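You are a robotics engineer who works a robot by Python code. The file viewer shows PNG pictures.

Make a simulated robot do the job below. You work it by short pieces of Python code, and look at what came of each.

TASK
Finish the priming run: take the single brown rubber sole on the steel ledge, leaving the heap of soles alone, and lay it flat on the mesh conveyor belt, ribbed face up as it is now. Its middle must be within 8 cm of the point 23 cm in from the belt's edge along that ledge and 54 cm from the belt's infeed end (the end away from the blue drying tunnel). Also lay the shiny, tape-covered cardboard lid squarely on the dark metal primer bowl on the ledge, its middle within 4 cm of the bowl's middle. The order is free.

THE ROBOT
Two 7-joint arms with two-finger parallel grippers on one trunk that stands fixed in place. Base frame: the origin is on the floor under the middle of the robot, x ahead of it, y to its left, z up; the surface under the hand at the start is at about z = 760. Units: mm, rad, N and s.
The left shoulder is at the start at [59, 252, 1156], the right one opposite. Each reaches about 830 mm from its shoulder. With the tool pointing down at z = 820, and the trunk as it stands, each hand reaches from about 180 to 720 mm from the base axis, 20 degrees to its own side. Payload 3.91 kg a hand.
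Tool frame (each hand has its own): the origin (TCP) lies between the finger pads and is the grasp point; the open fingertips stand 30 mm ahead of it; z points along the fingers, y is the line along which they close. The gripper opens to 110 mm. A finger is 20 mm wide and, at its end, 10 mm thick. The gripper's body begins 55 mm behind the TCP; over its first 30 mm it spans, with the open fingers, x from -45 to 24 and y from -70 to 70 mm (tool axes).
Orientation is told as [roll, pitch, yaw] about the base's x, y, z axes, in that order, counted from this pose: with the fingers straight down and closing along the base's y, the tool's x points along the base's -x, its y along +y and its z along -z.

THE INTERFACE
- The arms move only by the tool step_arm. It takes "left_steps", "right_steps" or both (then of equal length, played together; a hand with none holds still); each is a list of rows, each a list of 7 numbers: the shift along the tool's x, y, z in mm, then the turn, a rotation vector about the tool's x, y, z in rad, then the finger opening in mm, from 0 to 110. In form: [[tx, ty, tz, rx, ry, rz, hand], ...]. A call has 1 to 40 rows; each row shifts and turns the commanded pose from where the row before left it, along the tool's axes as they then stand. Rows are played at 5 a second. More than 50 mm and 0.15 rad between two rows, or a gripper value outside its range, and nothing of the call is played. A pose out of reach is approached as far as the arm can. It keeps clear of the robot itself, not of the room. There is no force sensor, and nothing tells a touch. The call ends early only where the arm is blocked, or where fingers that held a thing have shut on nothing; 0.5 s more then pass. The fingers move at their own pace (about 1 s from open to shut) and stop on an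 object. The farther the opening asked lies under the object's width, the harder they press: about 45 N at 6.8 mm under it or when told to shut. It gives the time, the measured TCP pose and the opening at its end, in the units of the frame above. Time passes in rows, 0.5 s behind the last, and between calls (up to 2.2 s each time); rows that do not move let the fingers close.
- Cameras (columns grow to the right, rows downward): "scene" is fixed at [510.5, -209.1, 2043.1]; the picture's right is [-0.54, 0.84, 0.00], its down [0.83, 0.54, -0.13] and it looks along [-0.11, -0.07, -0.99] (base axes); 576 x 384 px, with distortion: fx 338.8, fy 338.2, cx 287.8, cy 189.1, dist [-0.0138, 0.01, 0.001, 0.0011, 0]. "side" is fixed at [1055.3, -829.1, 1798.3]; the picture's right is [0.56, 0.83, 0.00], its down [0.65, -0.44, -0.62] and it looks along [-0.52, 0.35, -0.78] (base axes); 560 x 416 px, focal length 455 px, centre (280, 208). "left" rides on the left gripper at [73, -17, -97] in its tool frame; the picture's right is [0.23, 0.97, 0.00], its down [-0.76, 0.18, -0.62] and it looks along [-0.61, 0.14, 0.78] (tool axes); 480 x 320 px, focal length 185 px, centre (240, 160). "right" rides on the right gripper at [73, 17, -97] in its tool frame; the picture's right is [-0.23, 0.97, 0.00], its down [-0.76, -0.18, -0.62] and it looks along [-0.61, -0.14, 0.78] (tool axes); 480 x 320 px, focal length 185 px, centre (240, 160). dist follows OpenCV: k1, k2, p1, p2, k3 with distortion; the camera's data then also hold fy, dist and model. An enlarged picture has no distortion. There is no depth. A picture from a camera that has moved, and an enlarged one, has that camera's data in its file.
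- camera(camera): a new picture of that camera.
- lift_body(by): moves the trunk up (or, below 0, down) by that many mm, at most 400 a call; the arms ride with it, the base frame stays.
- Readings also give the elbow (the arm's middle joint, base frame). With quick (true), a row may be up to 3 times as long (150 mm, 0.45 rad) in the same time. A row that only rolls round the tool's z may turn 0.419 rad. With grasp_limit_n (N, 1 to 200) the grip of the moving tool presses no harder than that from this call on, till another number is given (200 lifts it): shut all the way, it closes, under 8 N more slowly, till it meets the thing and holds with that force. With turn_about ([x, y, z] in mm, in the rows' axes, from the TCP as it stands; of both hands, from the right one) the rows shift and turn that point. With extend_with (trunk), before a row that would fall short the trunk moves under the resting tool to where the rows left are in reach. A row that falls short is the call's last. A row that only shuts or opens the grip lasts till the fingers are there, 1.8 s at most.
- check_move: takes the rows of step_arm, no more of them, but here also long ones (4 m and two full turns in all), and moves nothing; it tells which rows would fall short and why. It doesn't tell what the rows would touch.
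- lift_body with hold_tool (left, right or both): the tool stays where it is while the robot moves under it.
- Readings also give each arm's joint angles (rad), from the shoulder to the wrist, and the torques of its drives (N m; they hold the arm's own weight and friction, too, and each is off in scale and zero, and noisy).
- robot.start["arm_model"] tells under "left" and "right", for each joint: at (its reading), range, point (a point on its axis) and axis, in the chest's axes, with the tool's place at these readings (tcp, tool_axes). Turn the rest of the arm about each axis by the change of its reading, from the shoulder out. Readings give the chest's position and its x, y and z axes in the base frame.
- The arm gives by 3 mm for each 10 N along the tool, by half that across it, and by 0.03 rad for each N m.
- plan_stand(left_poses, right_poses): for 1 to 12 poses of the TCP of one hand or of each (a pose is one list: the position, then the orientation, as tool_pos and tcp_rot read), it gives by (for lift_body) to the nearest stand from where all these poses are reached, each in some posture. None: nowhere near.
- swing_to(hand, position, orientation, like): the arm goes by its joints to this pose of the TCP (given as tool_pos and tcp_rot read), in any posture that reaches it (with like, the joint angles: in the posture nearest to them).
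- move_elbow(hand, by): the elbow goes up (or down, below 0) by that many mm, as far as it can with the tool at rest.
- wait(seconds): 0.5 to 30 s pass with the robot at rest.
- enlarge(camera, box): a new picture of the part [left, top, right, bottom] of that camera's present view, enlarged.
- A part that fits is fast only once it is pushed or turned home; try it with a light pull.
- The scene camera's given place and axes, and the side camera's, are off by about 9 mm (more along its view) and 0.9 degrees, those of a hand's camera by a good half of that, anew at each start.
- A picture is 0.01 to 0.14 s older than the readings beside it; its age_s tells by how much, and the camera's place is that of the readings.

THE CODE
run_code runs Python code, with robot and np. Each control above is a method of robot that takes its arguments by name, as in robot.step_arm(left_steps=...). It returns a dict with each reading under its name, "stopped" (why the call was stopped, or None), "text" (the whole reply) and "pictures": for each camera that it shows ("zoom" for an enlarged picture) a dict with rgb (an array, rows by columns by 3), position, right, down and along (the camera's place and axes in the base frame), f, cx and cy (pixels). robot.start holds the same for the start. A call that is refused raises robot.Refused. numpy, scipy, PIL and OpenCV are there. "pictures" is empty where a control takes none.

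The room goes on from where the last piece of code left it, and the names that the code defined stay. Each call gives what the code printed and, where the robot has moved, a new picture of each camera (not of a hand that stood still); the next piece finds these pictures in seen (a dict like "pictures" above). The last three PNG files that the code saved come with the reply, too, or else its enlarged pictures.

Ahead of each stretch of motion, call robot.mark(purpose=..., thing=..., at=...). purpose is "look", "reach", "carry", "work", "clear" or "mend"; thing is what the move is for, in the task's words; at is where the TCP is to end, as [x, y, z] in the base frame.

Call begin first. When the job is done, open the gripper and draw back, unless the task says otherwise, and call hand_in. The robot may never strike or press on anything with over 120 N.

Request:
begin()

```text
The code runs in /workdir/runs/start0.
time_s: 0.0
left_tool_pos: [430.3, -39.3, 1074.5]
left_tcp_rot: [0.002, 0.0, 0.0]
left_finger_gap: 110.2
left_joint angles: [2.201, 0.122, -1.475, 1.623, -1.368, 1.679, -1.62]
left_joint torques: [18.37, 0.62, 8.3, -0.67, 0.02, 0.09, 0.01]
left_elbow: [384.1, 263.7, 1222.8]
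right_tool_pos: [342.7, -439.6, 1049.3]
right_tcp_rot: [0.001, -0.001, 0.0]
right_finger_gap: 110.0
right_joint angles: [0.48, 1.497, 0.281, 2.178, 1.7, -1.881, 0.62]
right_joint torques: [7.32, 11.74, 8.23, -0.52, 0.08, -0.2, -0.1]
right_elbow: [89.4, -584.5, 1141.1]
trunk travel left (down, up): [-418.0, 96.0]
chest position: [40.5, 0.2, 1165.7]
chest axes: [[0.9074, 0.0002, -0.4204], [-0.0002, 1.0, 0.0], [0.4204, 0.0001, 0.9074]]
at 0 s; pictures: scene, right, left, side
```

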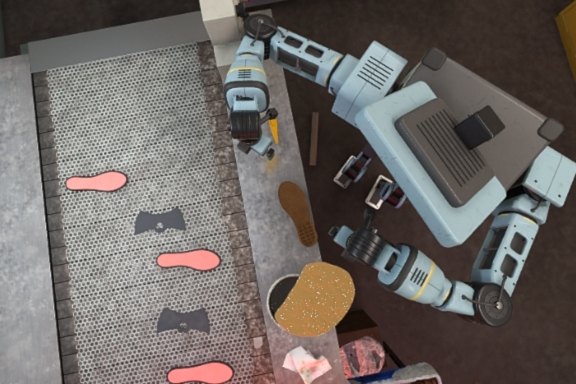

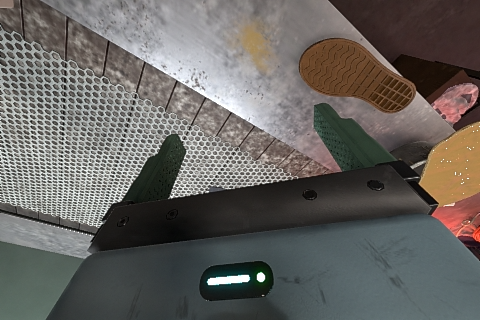

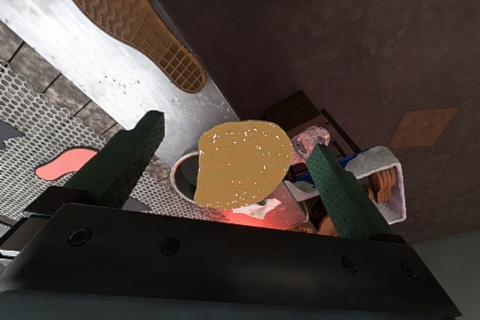

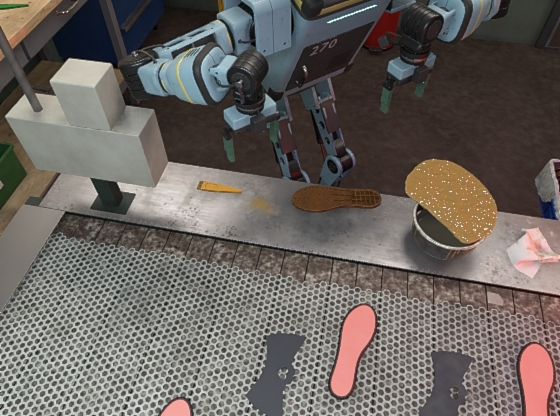

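```python
import cv2, json
from PIL import Image
print(robot.start.keys())
for k,v in robot.start['pictures'].items():
    print(k,{a:(b if a!='rgb' else b.shape) for a,b in v.items()})
print(robot.start['arm_model'])
def sv(p,name):
    Image.fromarray(p['rgb']).save(name)
z1=robot.enlarge(camera='scene',box=[240,160,380,360])['pictures']['zoom']
z2=robot.enlarge(camera='side',box=[380,140,530,280])['pictures']['zoom']
z3=robot.enlarge(camera='side',box=[270,150,400,250])['pictures']['zoom']
for z in (z1,z2,z3): print({a:(b if a!='rgb' else b.shape) for a,b in z.items()})
```

```text
dict_keys(['stopped', 'text', 'time_s', 'left_tool_pos', 'left_tcp_rot', 'left_finger_gap', 'left_joint angles', 'left_joint torques', 'left_elbow', 'right_tool_pos', 'right_tcp_rot', 'right_finger_gap', 'right_joint angles', 'right_joint torques', 'right_elbow', 'trunk travel left (down, up)', 'chest position', 'chest axes', 'pictures', 'arm_model'])
scene {'position': array([ 510.5, -209.1, 2043.1]), 'right': array([-0.544 ,  0.8391,  0.    ]), 'down': array([ 0.8318,  0.5394, -0.1309]), 'along': array([-0.1099, -0.0712, -0.9914]), 'f': 338.8, 'cx': 287.8, 'cy': 189.1, 'fy': 338.2, 'dist': array([-0.0138,  0.01  ,  0.001 ,  0.0011,  0.    ]), 'model': 'radial', 'age_s': 0.046, 'rgb': (384, 576, 3)}
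right {'position': array([ 269.9, -420.3, 1146. ]), 'right': array([0.228 , 0.9737, 0.0012]), 'down': array([ 0.7613, -0.179 ,  0.6232]), 'along': array([ 0.607 , -0.1412, -0.782 ]), 'f': 184.6, 'cx': 240.0, 'cy': 160.0, 'age_s': 0.02, 'rgb': (320, 480, 3)}
left {'position': array([ 356.6,  -55.8, 1171.3]), 'right': array([-0.2285,  0.9735,  0.0021]), 'down': array([0.7608, 0.1773, 0.6242]), 'along': array([ 0.6073,  0.1442, -0.7812]), 'f': 184.6, 'cx': 240.0, 'cy': 160.0, 'age_s': 0.044, 'rgb': (320, 480, 3)}
side {'position': array([1055.3, -829.1, 1798.3]), 'right': array([0.5561, 0.8311, 0.    ]), 'down': array([ 0.6509, -0.4355, -0.6218]), 'along': array([-0.5168,  0.3458, -0.7831]), 'f': 455.0, 'cx': 280.0, 'cy': 208.0, 'age_s': 0.03, 'rgb': (416, 560, 3)}
{'left': {'at': [2.20138, 0.12287, -1.47411, 1.62351, -1.36816, 1.67918, -1.61967], 'range': [[-1.15192, 2.96706], [-0.40143, 2.56563], [-2.56563, 2.56563], [0.03491, 2.51327], [-2.86234, 2.86234], [-2.00713, 2.00713], [-3.00197, 3.00197]], 'point': [[20.0, 182.0, 0.0], [20.0, 252.0, 0.0], [100.0, 264.2, 58.4], [288.0, 263.2, 199.2], [312.0, 167.7, 228.7], [311.9, -39.7, 253.5], [335.0, -39.7, 203.6]], 'axis': [[0.0, -1.0, 0.0], [-0.5896, 0.0, 0.8077], [-0.8016, -0.1226, -0.5851], [0.5964, -0.0958, -0.7969], [0.0006, 0.9929, -0.1189], [0.9063, 0.0497, 0.4197], [-0.4202, 0.0, 0.9074]], 'slides': [False, False, False, False, False, False, False], 'tcp': [391.8, -39.7, 81.1], 'tool_axes': [[-0.9074, -0.0009, -0.4202], [-0.0009, 1.0, -0.0004], [0.4202, 0.0, -0.9074]]}, 'right': {'at': [0.47979, 1.49714, 0.28117, 2.17887, 1.69978, -1.88077, 0.62029], 'range': [[-1.15192, 2.96706], [-0.40143, 2.56563], [-2.56563, 2.56563], [0.03491, 2.51327], [-2.86234, 2.86234], [-2.00713, 2.00713], [-3.00197, 3.00197]], 'point': [[20.0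, -182.0, 0.0], [20.0, -252.0, 0.0], [23.4, -351.6, -6.5], [53.0, -584.5, -1.0], [122.8, -555.1, 68.4], [243.0, -439.5, 194.3], [266.1, -439.5, 144.4]], 'axis': [[0.0, -1.0, 0.0], [-0.8871, 0.0, -0.4616], [0.0339, -0.9973, -0.0652], [-0.6885, -0.0706, 0.7218], [0.5752, 0.553, 0.6027], [0.5266, -0.8142, 0.2444], [0.4206, -0.0002, -0.9072]], 'slides': [False, False, False, False, False, False, False], 'tcp': [322.9, -439.6, 22.0], 'tool_axes': [[-0.9072, 0.0009, -0.4206], [0.0009, 1.0, 0.0001], [0.4206, -0.0002, -0.9072]]}}
{'position': array([ 510.5, -209.1, 2043.1]), 'right': array([-0.544 ,  0.8391,  0.    ]), 'down': array([ 0.8318,  0.5394, -0.1309]), 'along': array([-0.1099, -0.0712, -0.9914]), 'f': 648.0, 'cx': 245.7, 'cy': 55.8, 'age_s': 0.046, 'rgb': (384, 576, 3)}
{'position': array([1055.3, -829.1, 1798.3]), 'right': array([0.5561, 0.8311, 0.    ]), 'down': array([ 0.6509, -0.4355, -0.6218]), 'along': array([-0.5168,  0.3458, -0.7831]), 'f': 1352.0, 'cx': -240.0, 'cy': 202.1, 'age_s': 0.03, 'rgb': (416, 560, 3)}
{'position': array([1055.3, -829.1, 1798.3]), 'right': array([0.5561, 0.8311, 0.    ]), 'down': array([ 0.6509, -0.4355, -0.6218]), 'along': array([-0.5168,  0.3458, -0.7831]), 'f': 1892.8, 'cx': 51.2, 'cy': 241.3, 'age_s': 0.03, 'rgb': (416, 560, 3)}
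at 0 s; pictures: 002_zoom.png, 003_zoom.png, 004_zoom.png
```

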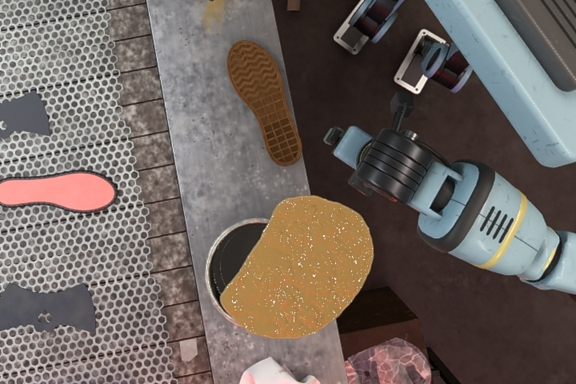

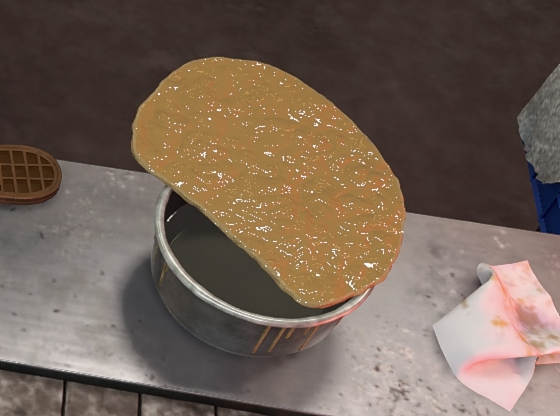

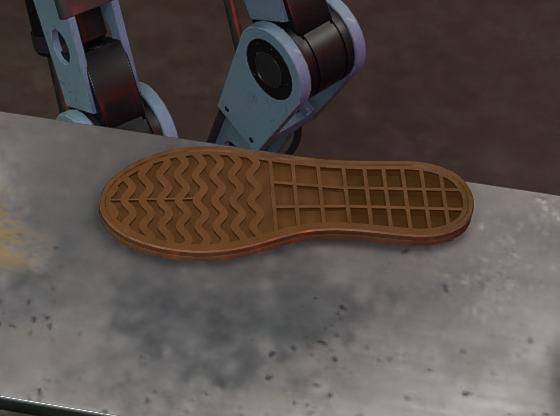

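```python
S=robot.start['pictures']
def ray(p,u,v):
    if 'dist' in p:
        K=np.array([[p['f'],0,p['cx']],[0,p['fy'],p['cy']],[0,0,1]])
        x,y=cv2.undistortPoints(np.array([[[u,v]]],float),K,np.array(p['dist']))[0,0]
    else:
        x=(u-p['cx'])/p['f']; y=(v-p['cy'])/p['f']
    d=p['along']+x*p['right']+y*p['down']
    return np.array(p['position'],float), d/np.linalg.norm(d)
def onz(p,u,v,z):
    o,d=ray(p,u,v); return o+d*(z-o[2])/d[2]
def proj(p,X):
    X=np.atleast_2d(X)-p['position']
    x=X@p['right']/(X@p['along']); y=X@p['down']/(X@p['along'])
    if 'dist' in p:
        k1,k2,p1,p2,k3=p['dist']; r2=x*x+y*y; f=1+k1*r2+k2*r2**2
        x,y=x*f+2*p1*x*y+p2*(r2+2*x*x), y*f+p1*(r2+2*y*y)+2*p2*x*y
    return np.stack([p['cx']+p['f']*x,p['cy']+p.get('fy',p['f'])*y],1)
def tri(obs):
    A=np.zeros((3,3));b=np.zeros(3);R=[ray(*o) for o in obs]
    for o,d in R:
        M=np.eye(3)-np.outer(d,d);A+=M;b+=M@o
    X=np.linalg.solve(A,b)
    return X,[round(float(np.linalg.norm(np.cross(X-o,d))),1) for o,d in R]
def zoom(c,box): return robot.enlarge(camera=c,box=box)['pictures']['zoom']
def up(p,name,k=2):
    Image.fromarray(p['rgb']).resize((p['rgb'].shape[1]*k,p['rgb'].shape[0]*k),Image.LANCZOS).save(name)
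np.set_printoptions(precision=3,suppress=True)
up(S['scene'],'a.png');up(S['side'],'b.png');up(S['left'],'c.png')
```

```text
at 0 s; pictures: a.png, b.png, c.png
```

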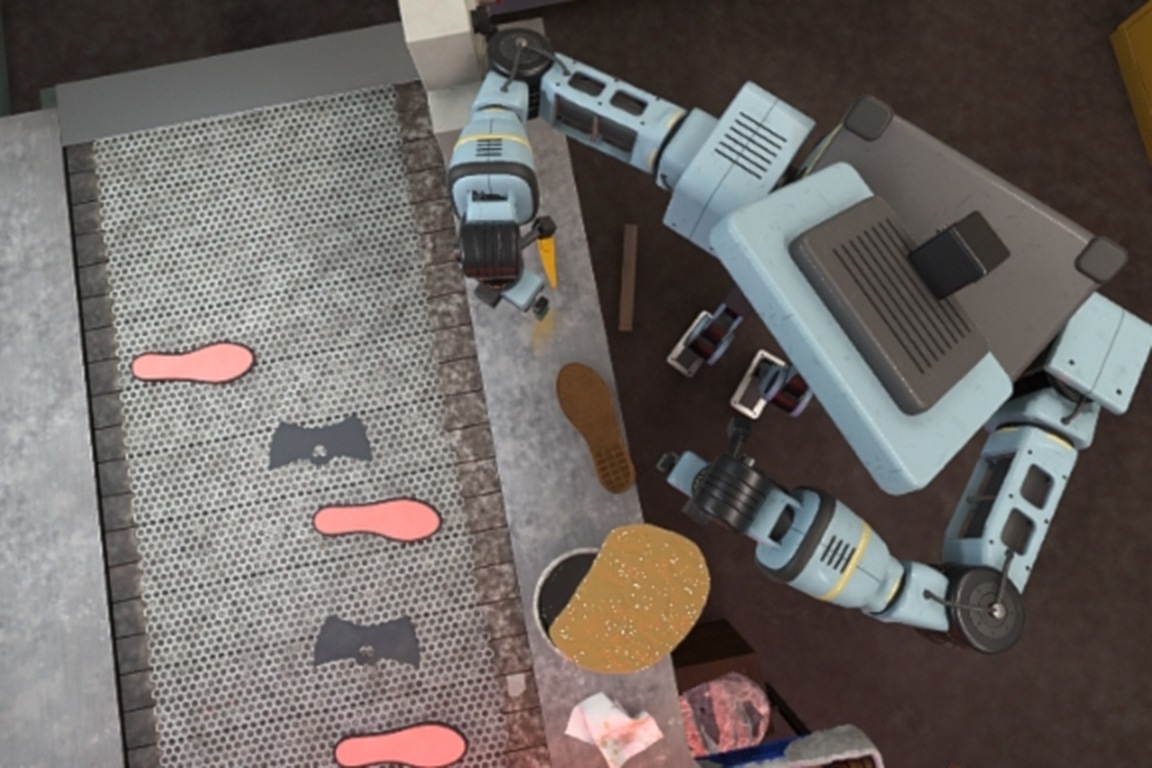

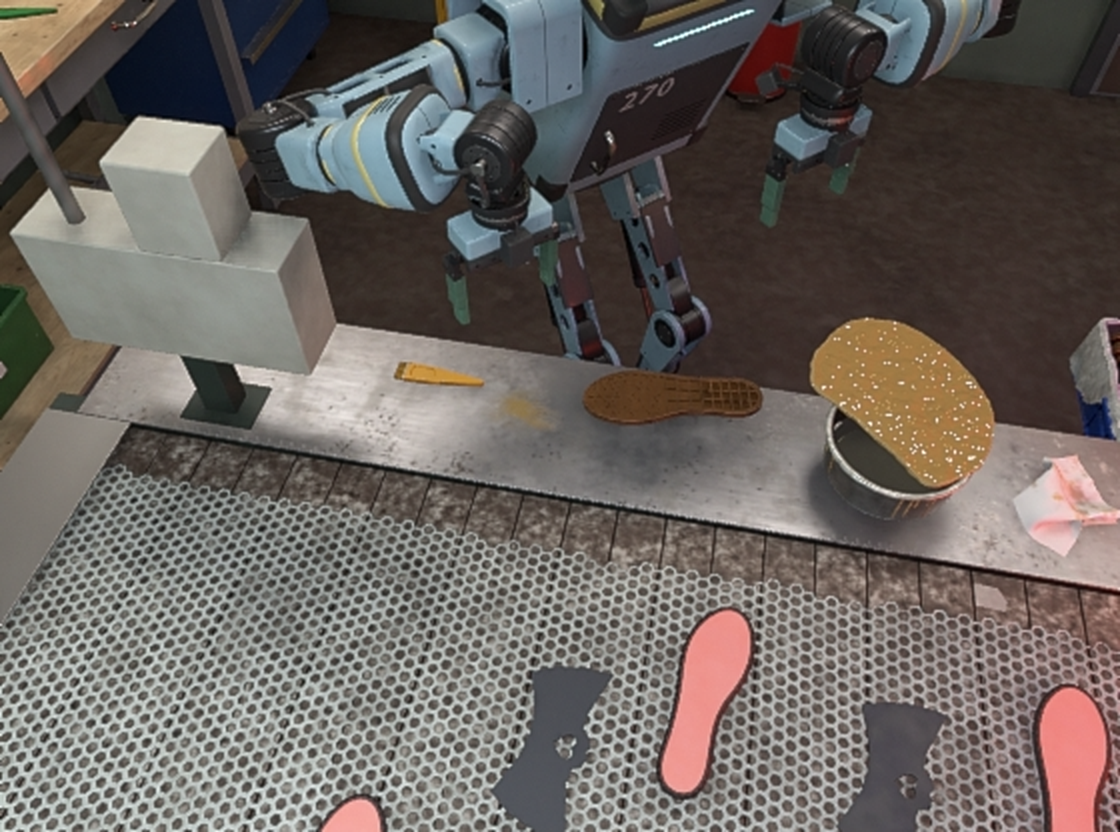

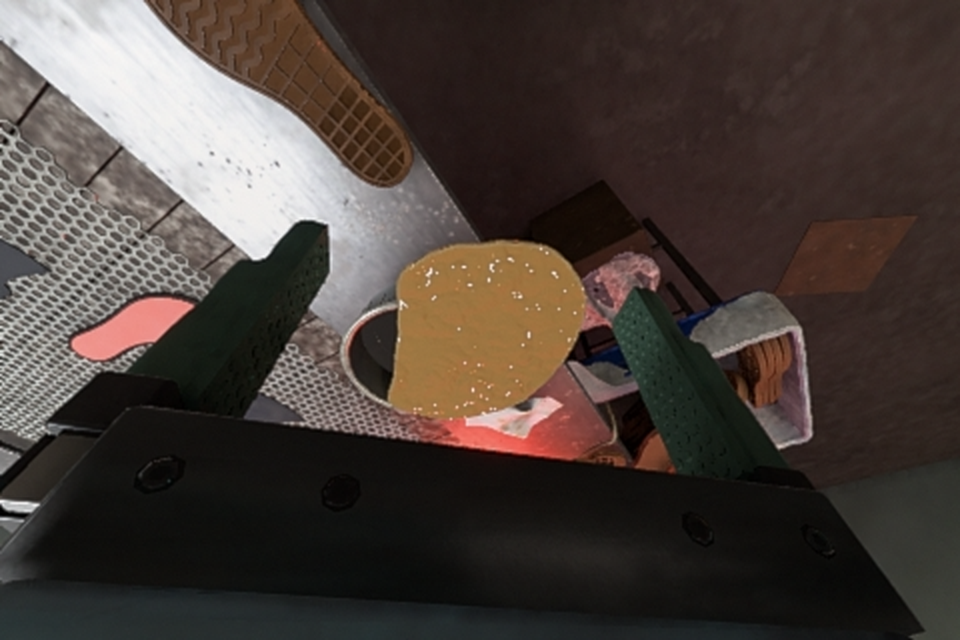

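```python
L_sc=zoom('scene',[250,255,376,339])
L_si=z2
L_le=zoom('left',[160,110,310,210])
up(L_sc,'a.png');up(L_si,'b.png');up(L_le,'c.png')
```

```text
at 0 s; pictures: a.png, b.png, c.png
```

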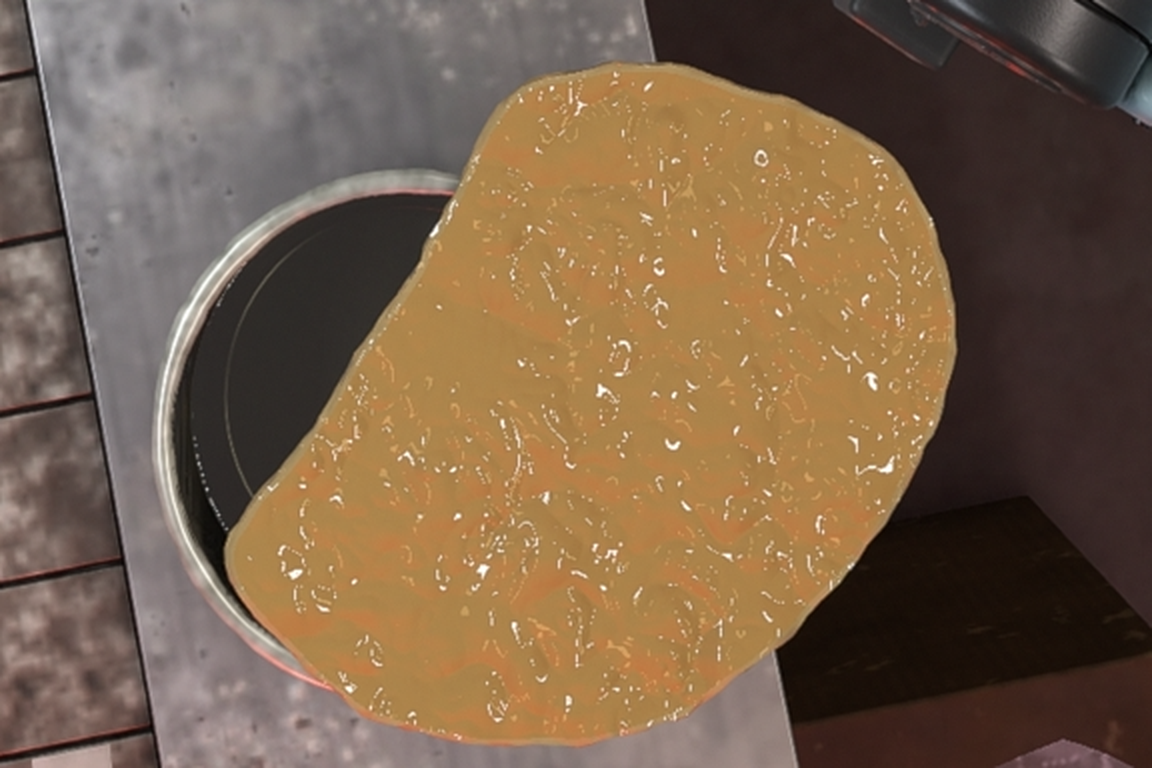

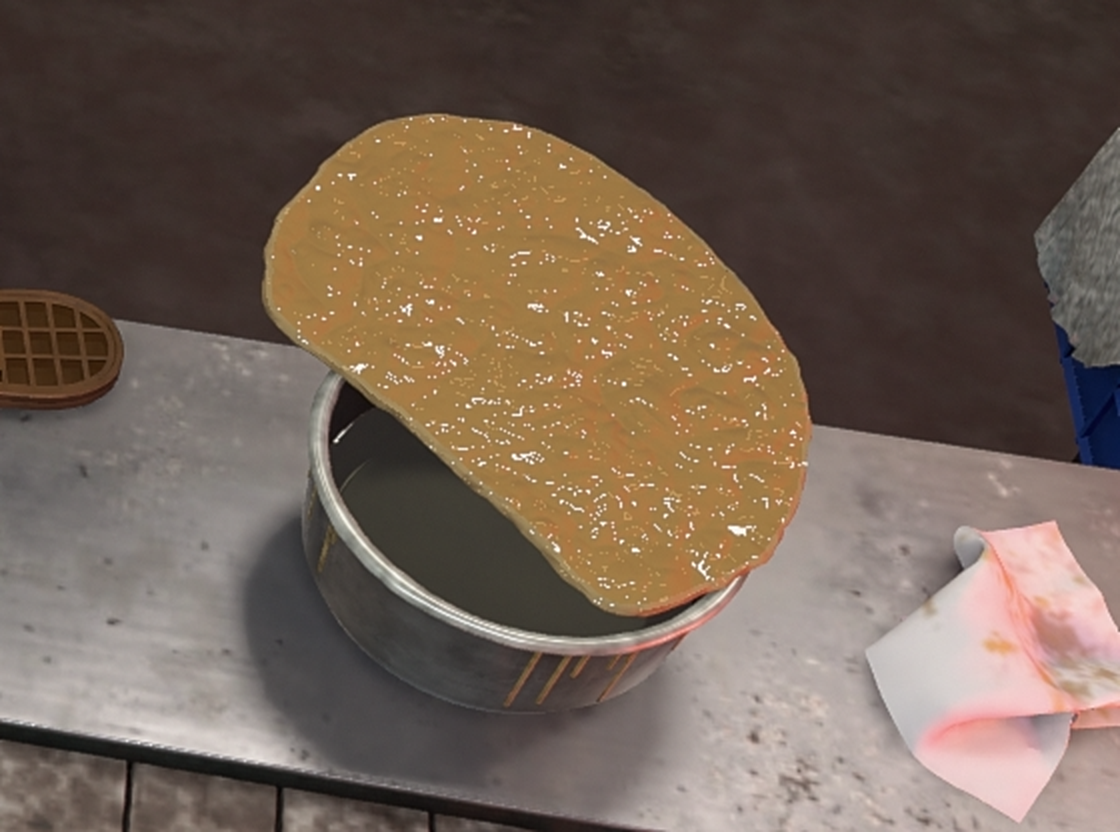

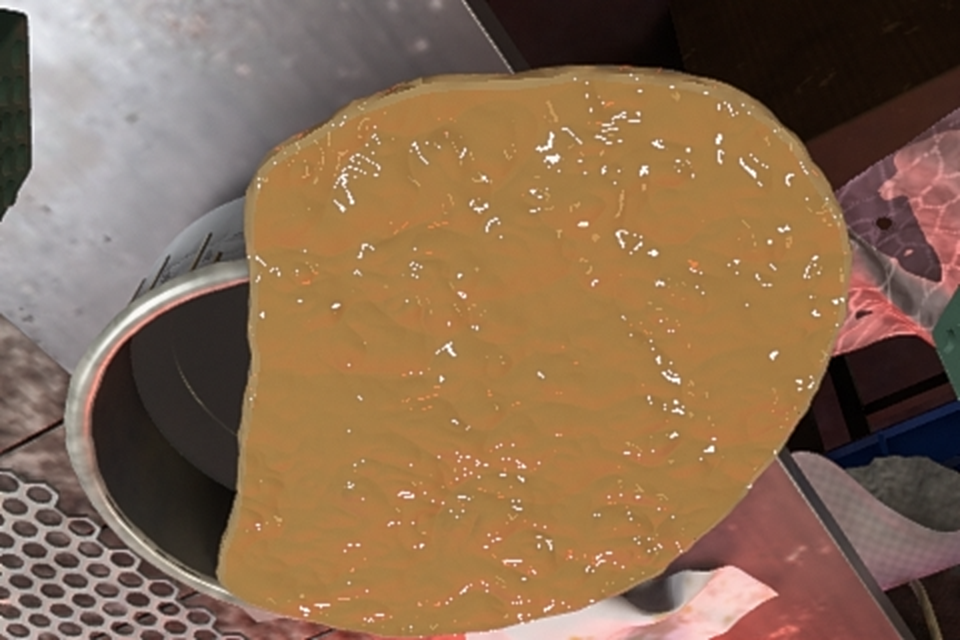

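```python
So_sc=zoom('scene',[244,177,352,249])
So_si=z3
So_le=zoom('left',[65,0,215,100])
So_ri=zoom('right',[285,25,429,121])
up(So_sc,'a.png');up(So_le,'b.png');up(So_ri,'c.png')
```

```text
at 0 s; pictures: a.png, b.png, c.png
```

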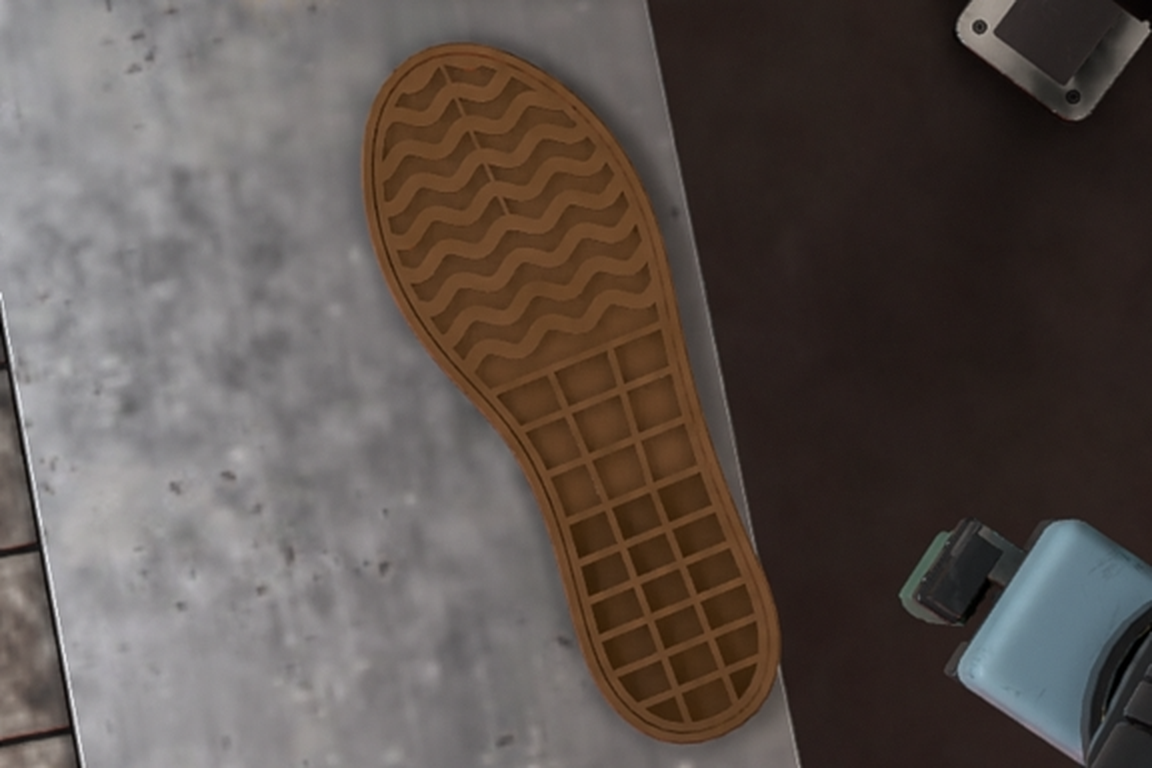

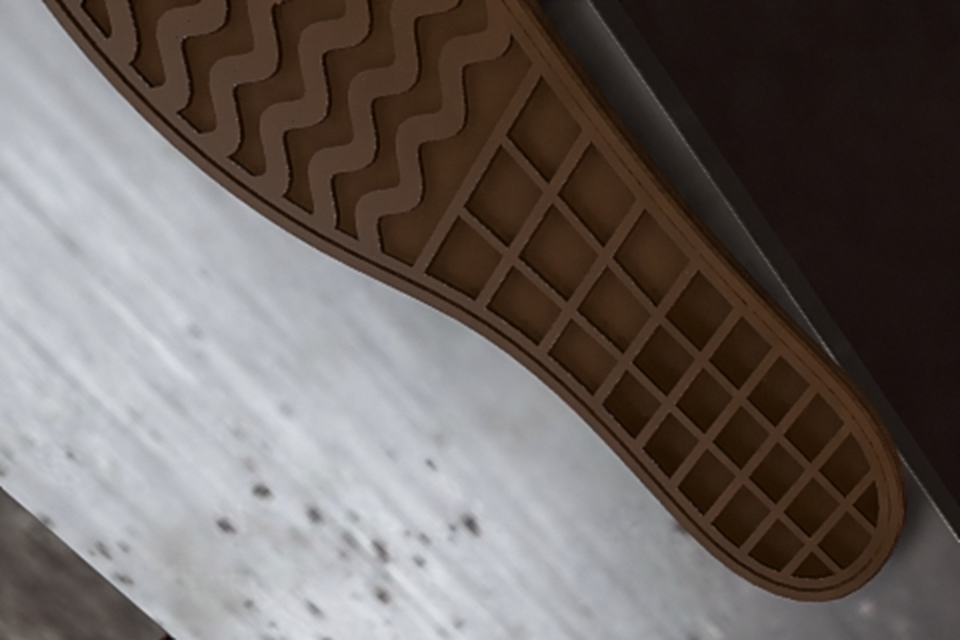

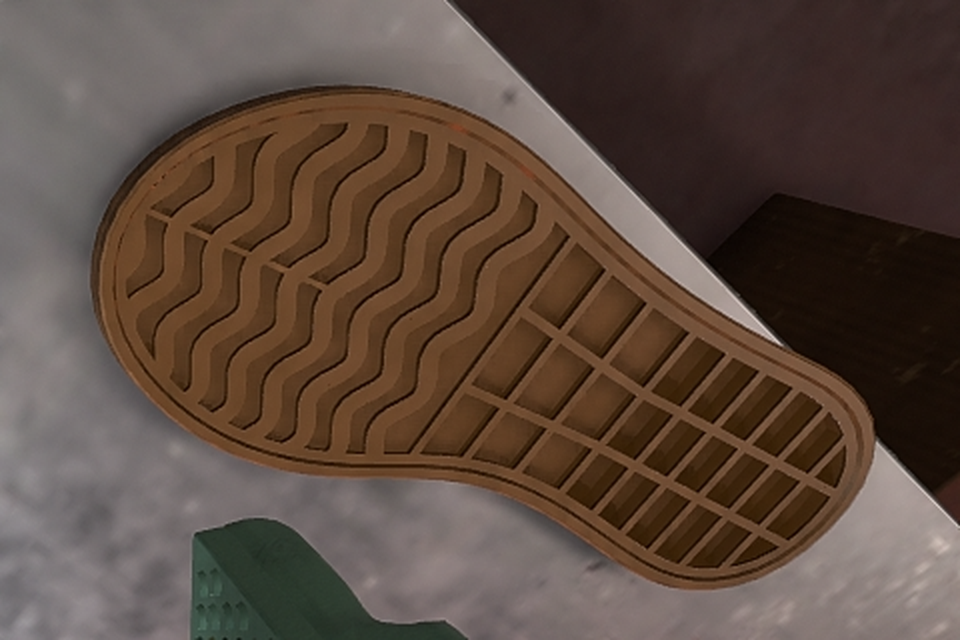

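```python
G_siR=zoom('side',[200,95,300,169])
G_siL=zoom('side',[355,45,455,119])
up(So_si,'a.png');up(G_siR,'b.png');up(G_siL,'c.png')
```

```text
at 0 s; pictures: a.png, b.png, c.png
```

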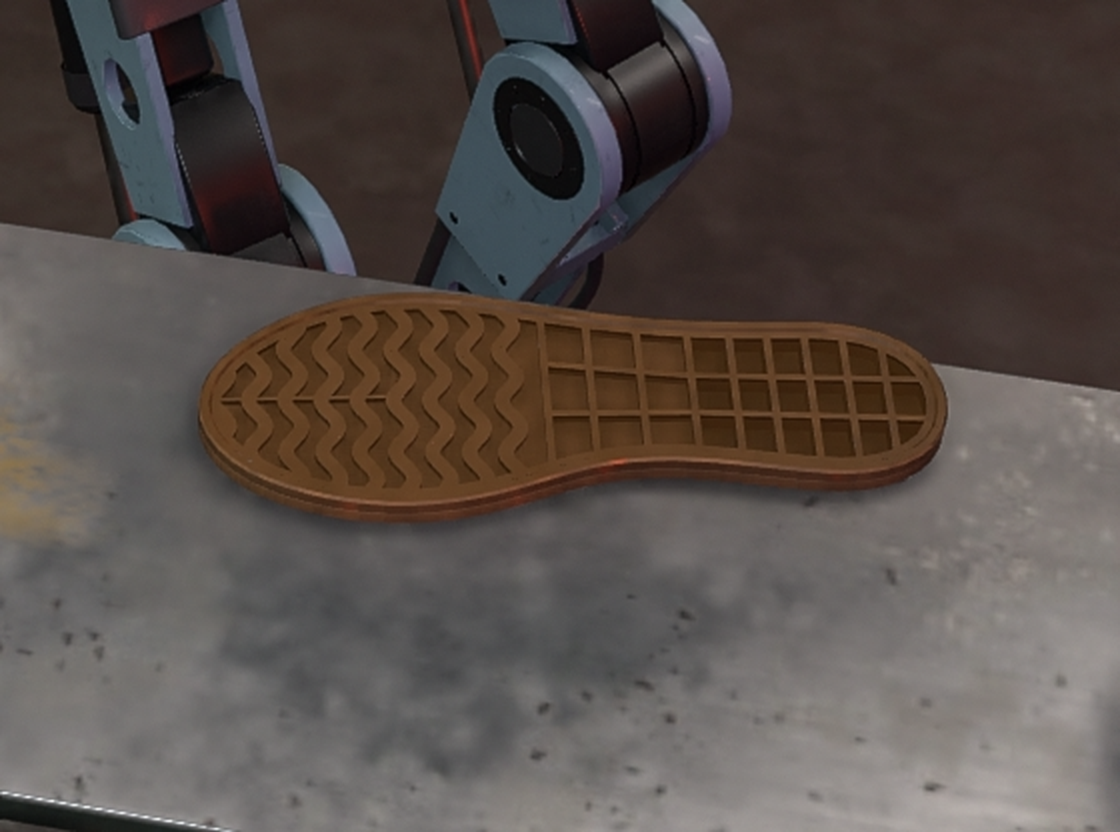

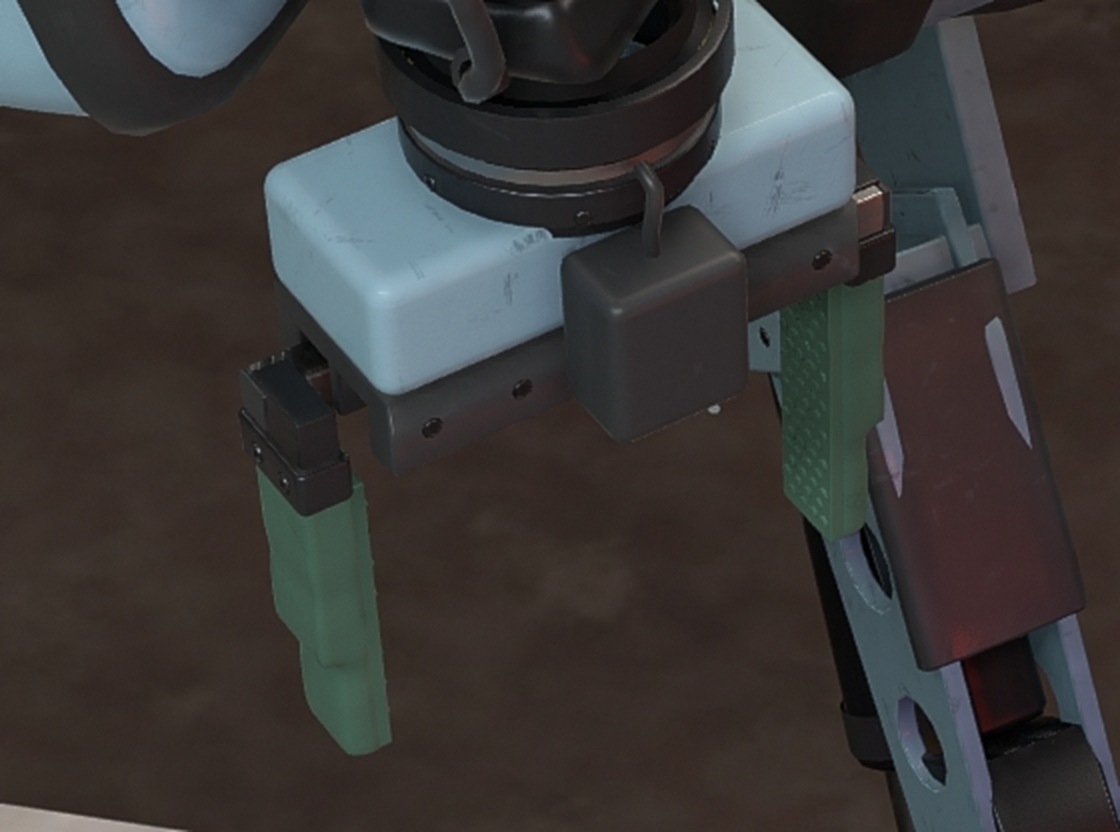

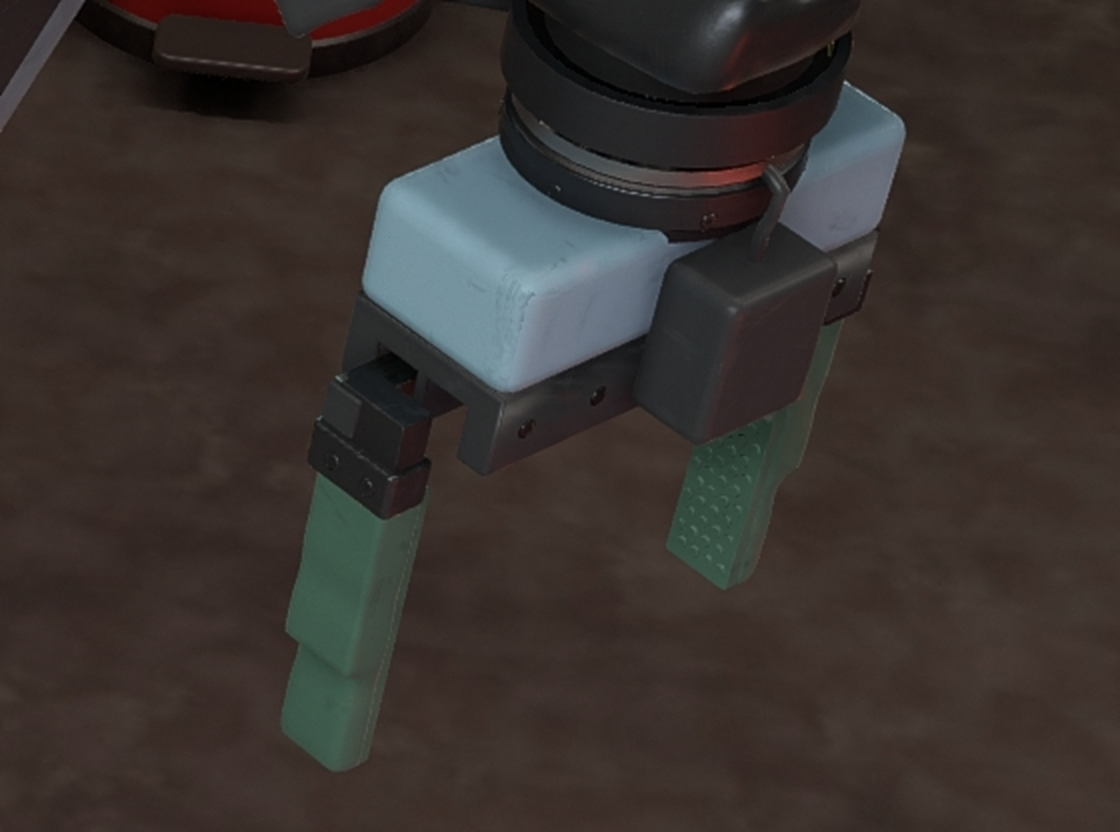

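```python
B_sc=zoom('scene',[120,0,300,120])
B_si=zoom('side',[0,150,180,284])
B_sc2=zoom('scene',[0,20,180,140])
up(B_sc,'a.png');up(B_si,'b.png');up(B_sc2,'c.png')
```

```text
at 0 s; pictures: a.png, b.png, c.png
```

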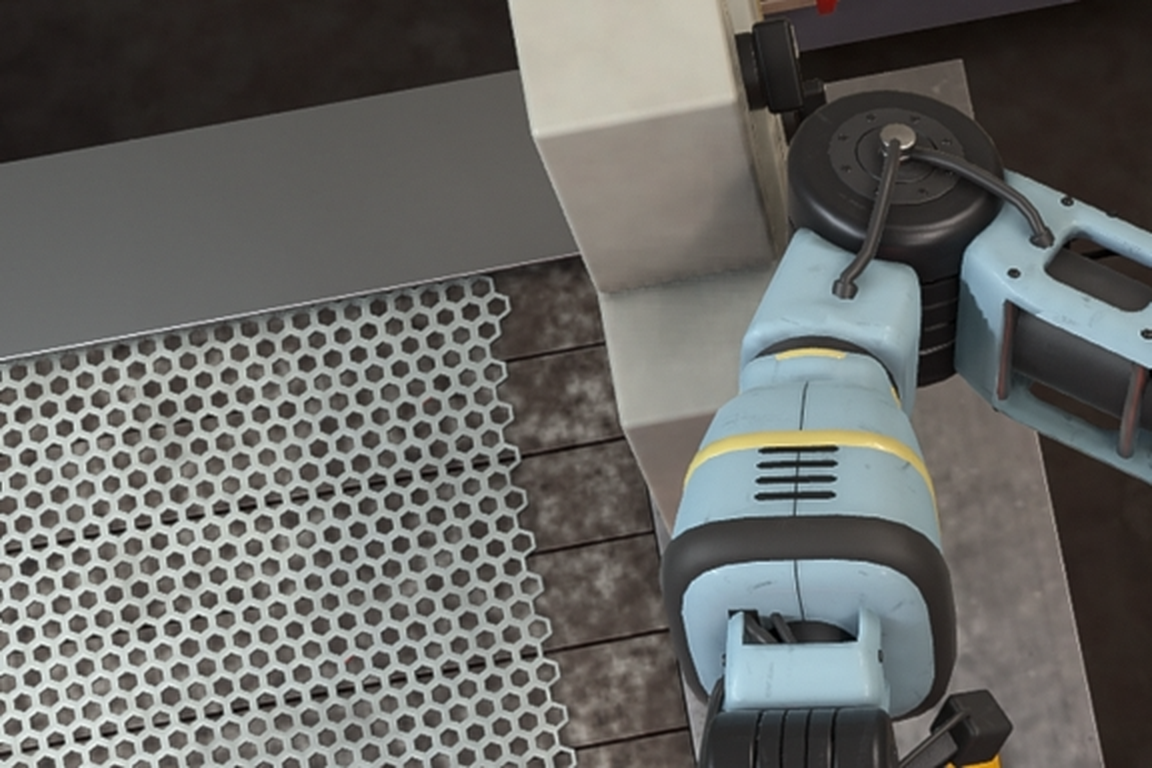

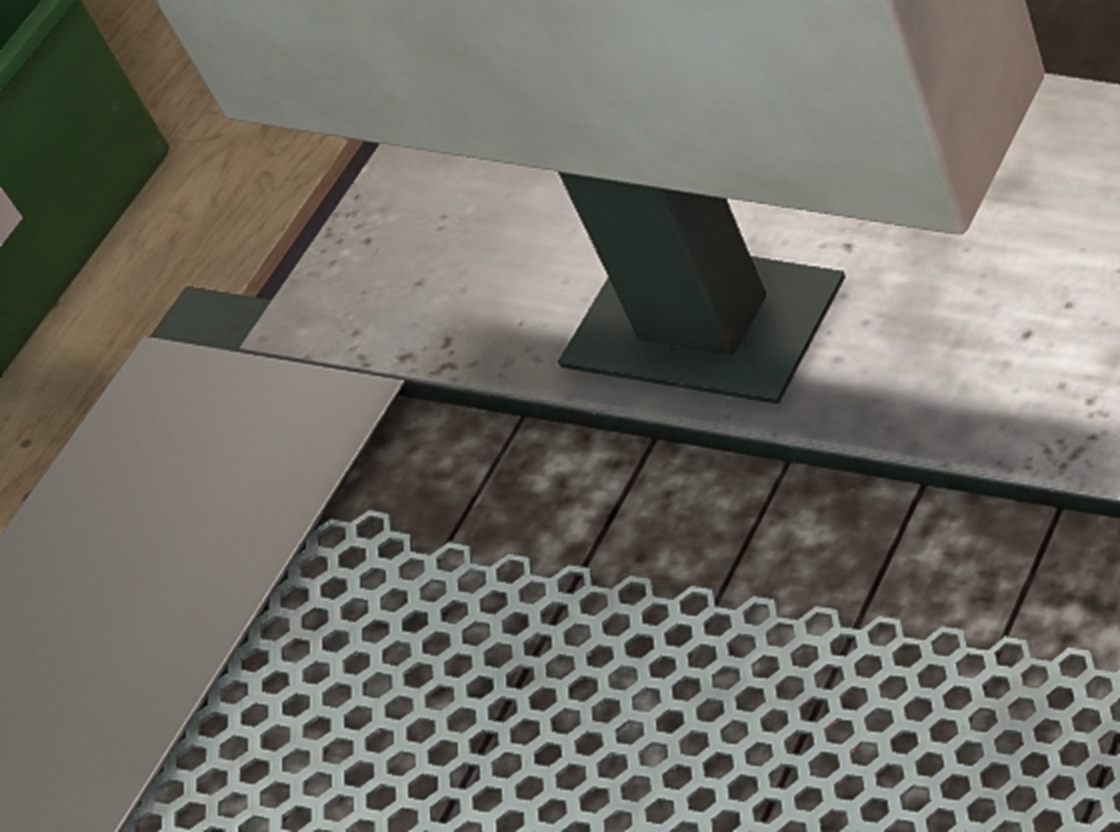

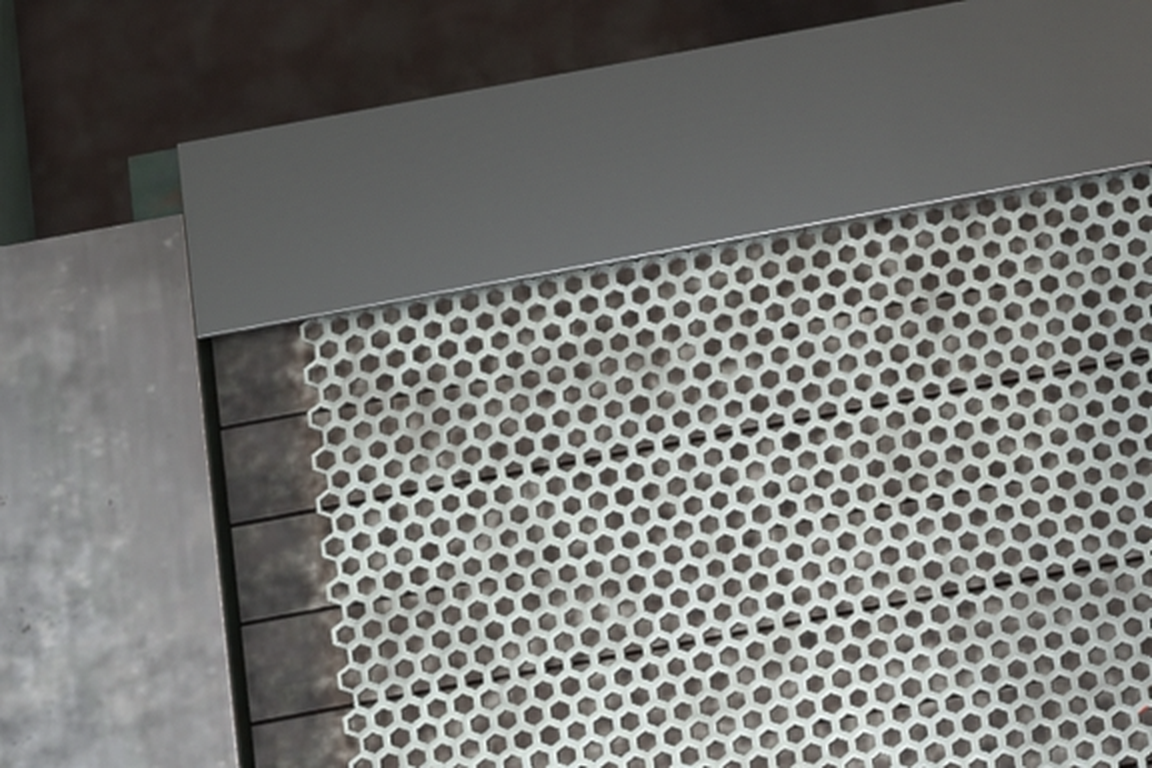

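```python
C_sc=zoom('scene',[100,195,310,355])
C_si=zoom('side',[230,230,510,416])
up(C_sc,'a.png');up(C_si,'b.png');up(S['right'],'c.png')
```

```text
at 0 s; pictures: a.png, b.png, c.png
```

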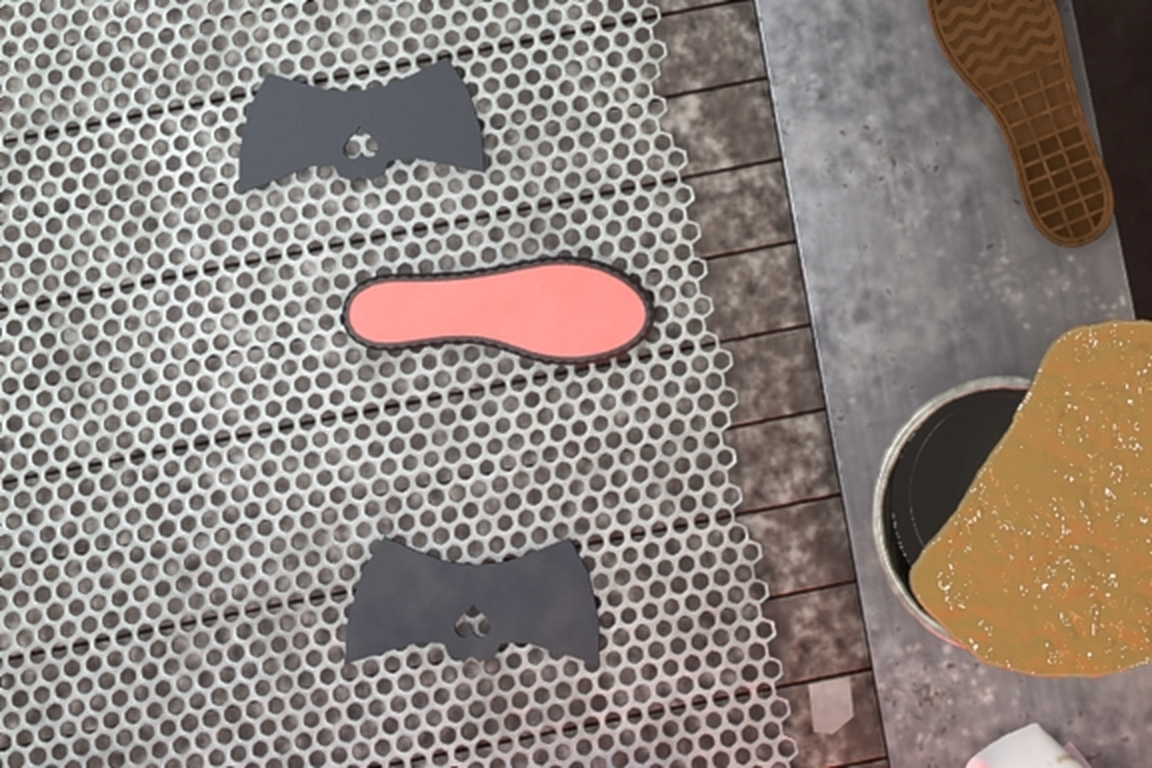

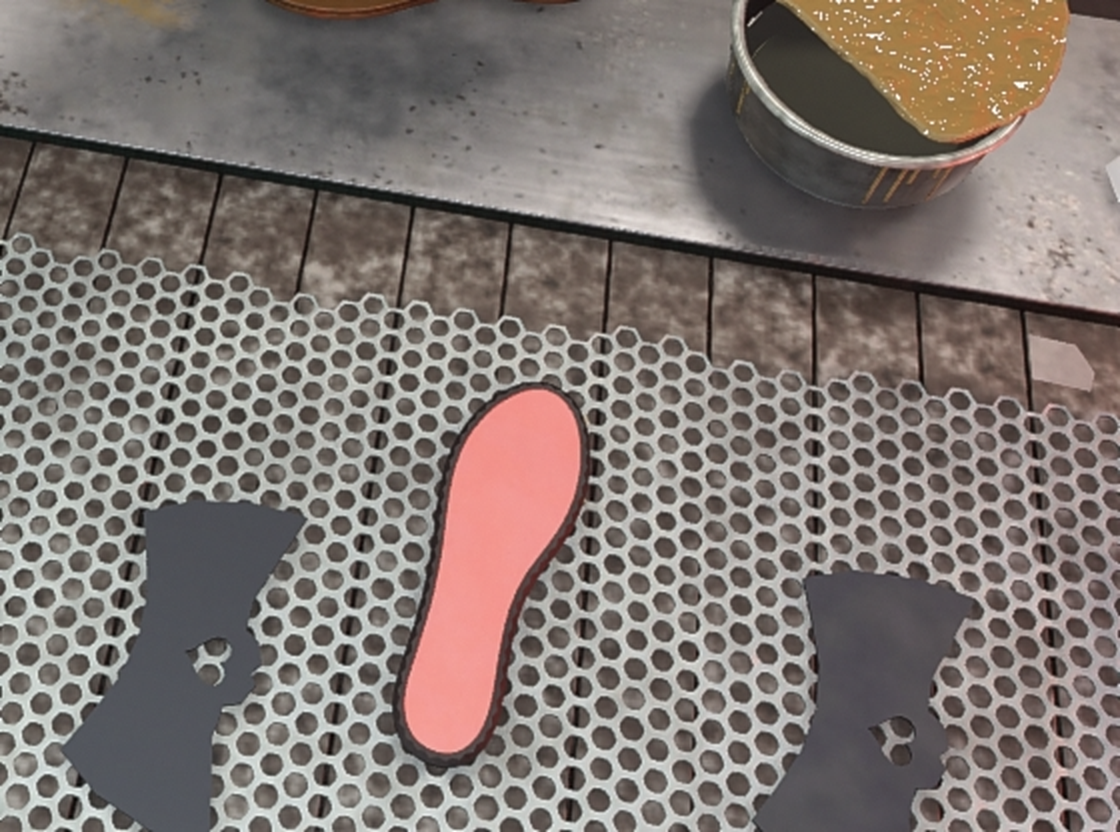

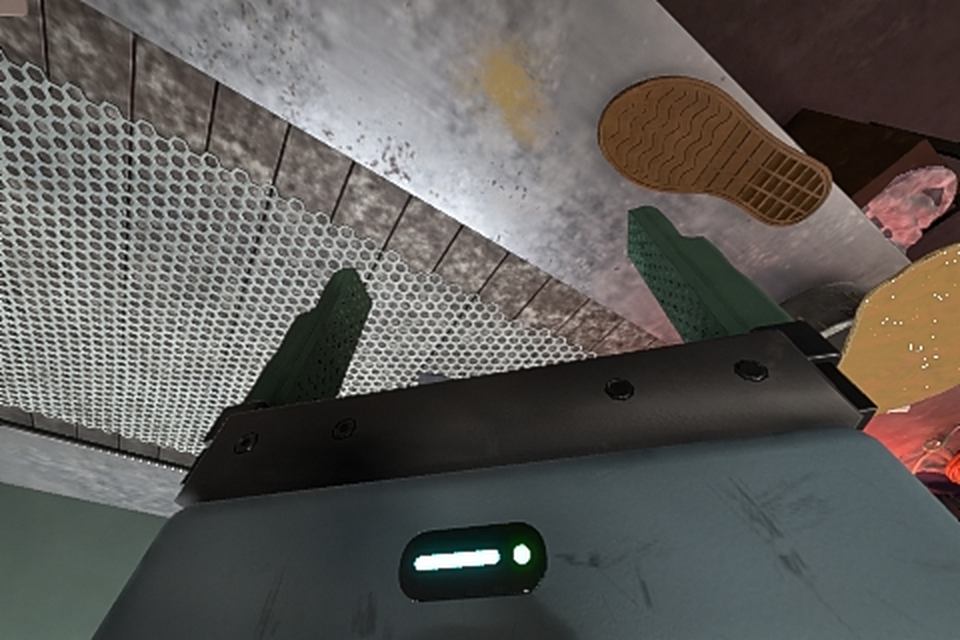

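```python
F_le=zoom('left',[130,60,340,200])
F_ri=zoom('right',[140,50,350,190])
from scipy.spatial.transform import Rotation as Rot
R0=np.diag([-1.,1,-1])
def Rof(rpy): return Rot.from_euler('xyz',rpy).as_matrix()@R0
def rpyof(R): return Rot.from_matrix(R@R0).as_euler('xyz')
st=robot.start
def tips(h,r=st):
    R=Rof(r[h+'_tcp_rot']);p=np.array(r[h+'_tool_pos']);g=r[h+'_finger_gap']/2
    return {(sx,sy):p+R@np.array([10*sx,g*sy,30]) for sx in(1,-1) for sy in (1,-1)}
for h,z in(('left',F_le),('right',F_ri),('left',G_siL),('right',G_siR)):
    print(h,{k:proj(z,v)[0]*2 for k,v in tips(h).items()})
up(F_le,'a.png');up(F_ri,'b.png')
G_sc=zoom('scene',[225,100,321,164]);up(G_sc,'c.png')
```

```text
left {(1, 1): array([816.053, 355.072]), (1, -1): array([168.899, 217.415]), (-1, 1): array([768.213, 442.997]), (-1, -1): array([170.28 , 326.487])}
right {(1, 1): array([769.871, 263.367]), (1, -1): array([125.154, 400.73 ]), (-1, 1): array([770.265, 372.621]), (-1, -1): array([174.401, 488.895])}
left {(1, 1): array([629.663, 511.042]), (1, -1): array([279.19 , 677.622]), (-1, 1): array([689.541, 554.98 ]), (-1, -1): array([337.906, 724.475])}
right {(1, 1): array([750.926, 462.521]), (1, -1): array([322.077, 657.149]), (-1, 1): array([799.894, 513.947]), (-1, -1): array([368.674, 712.218])}
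at 0 s; pictures: a.png, b.png, c.png
```

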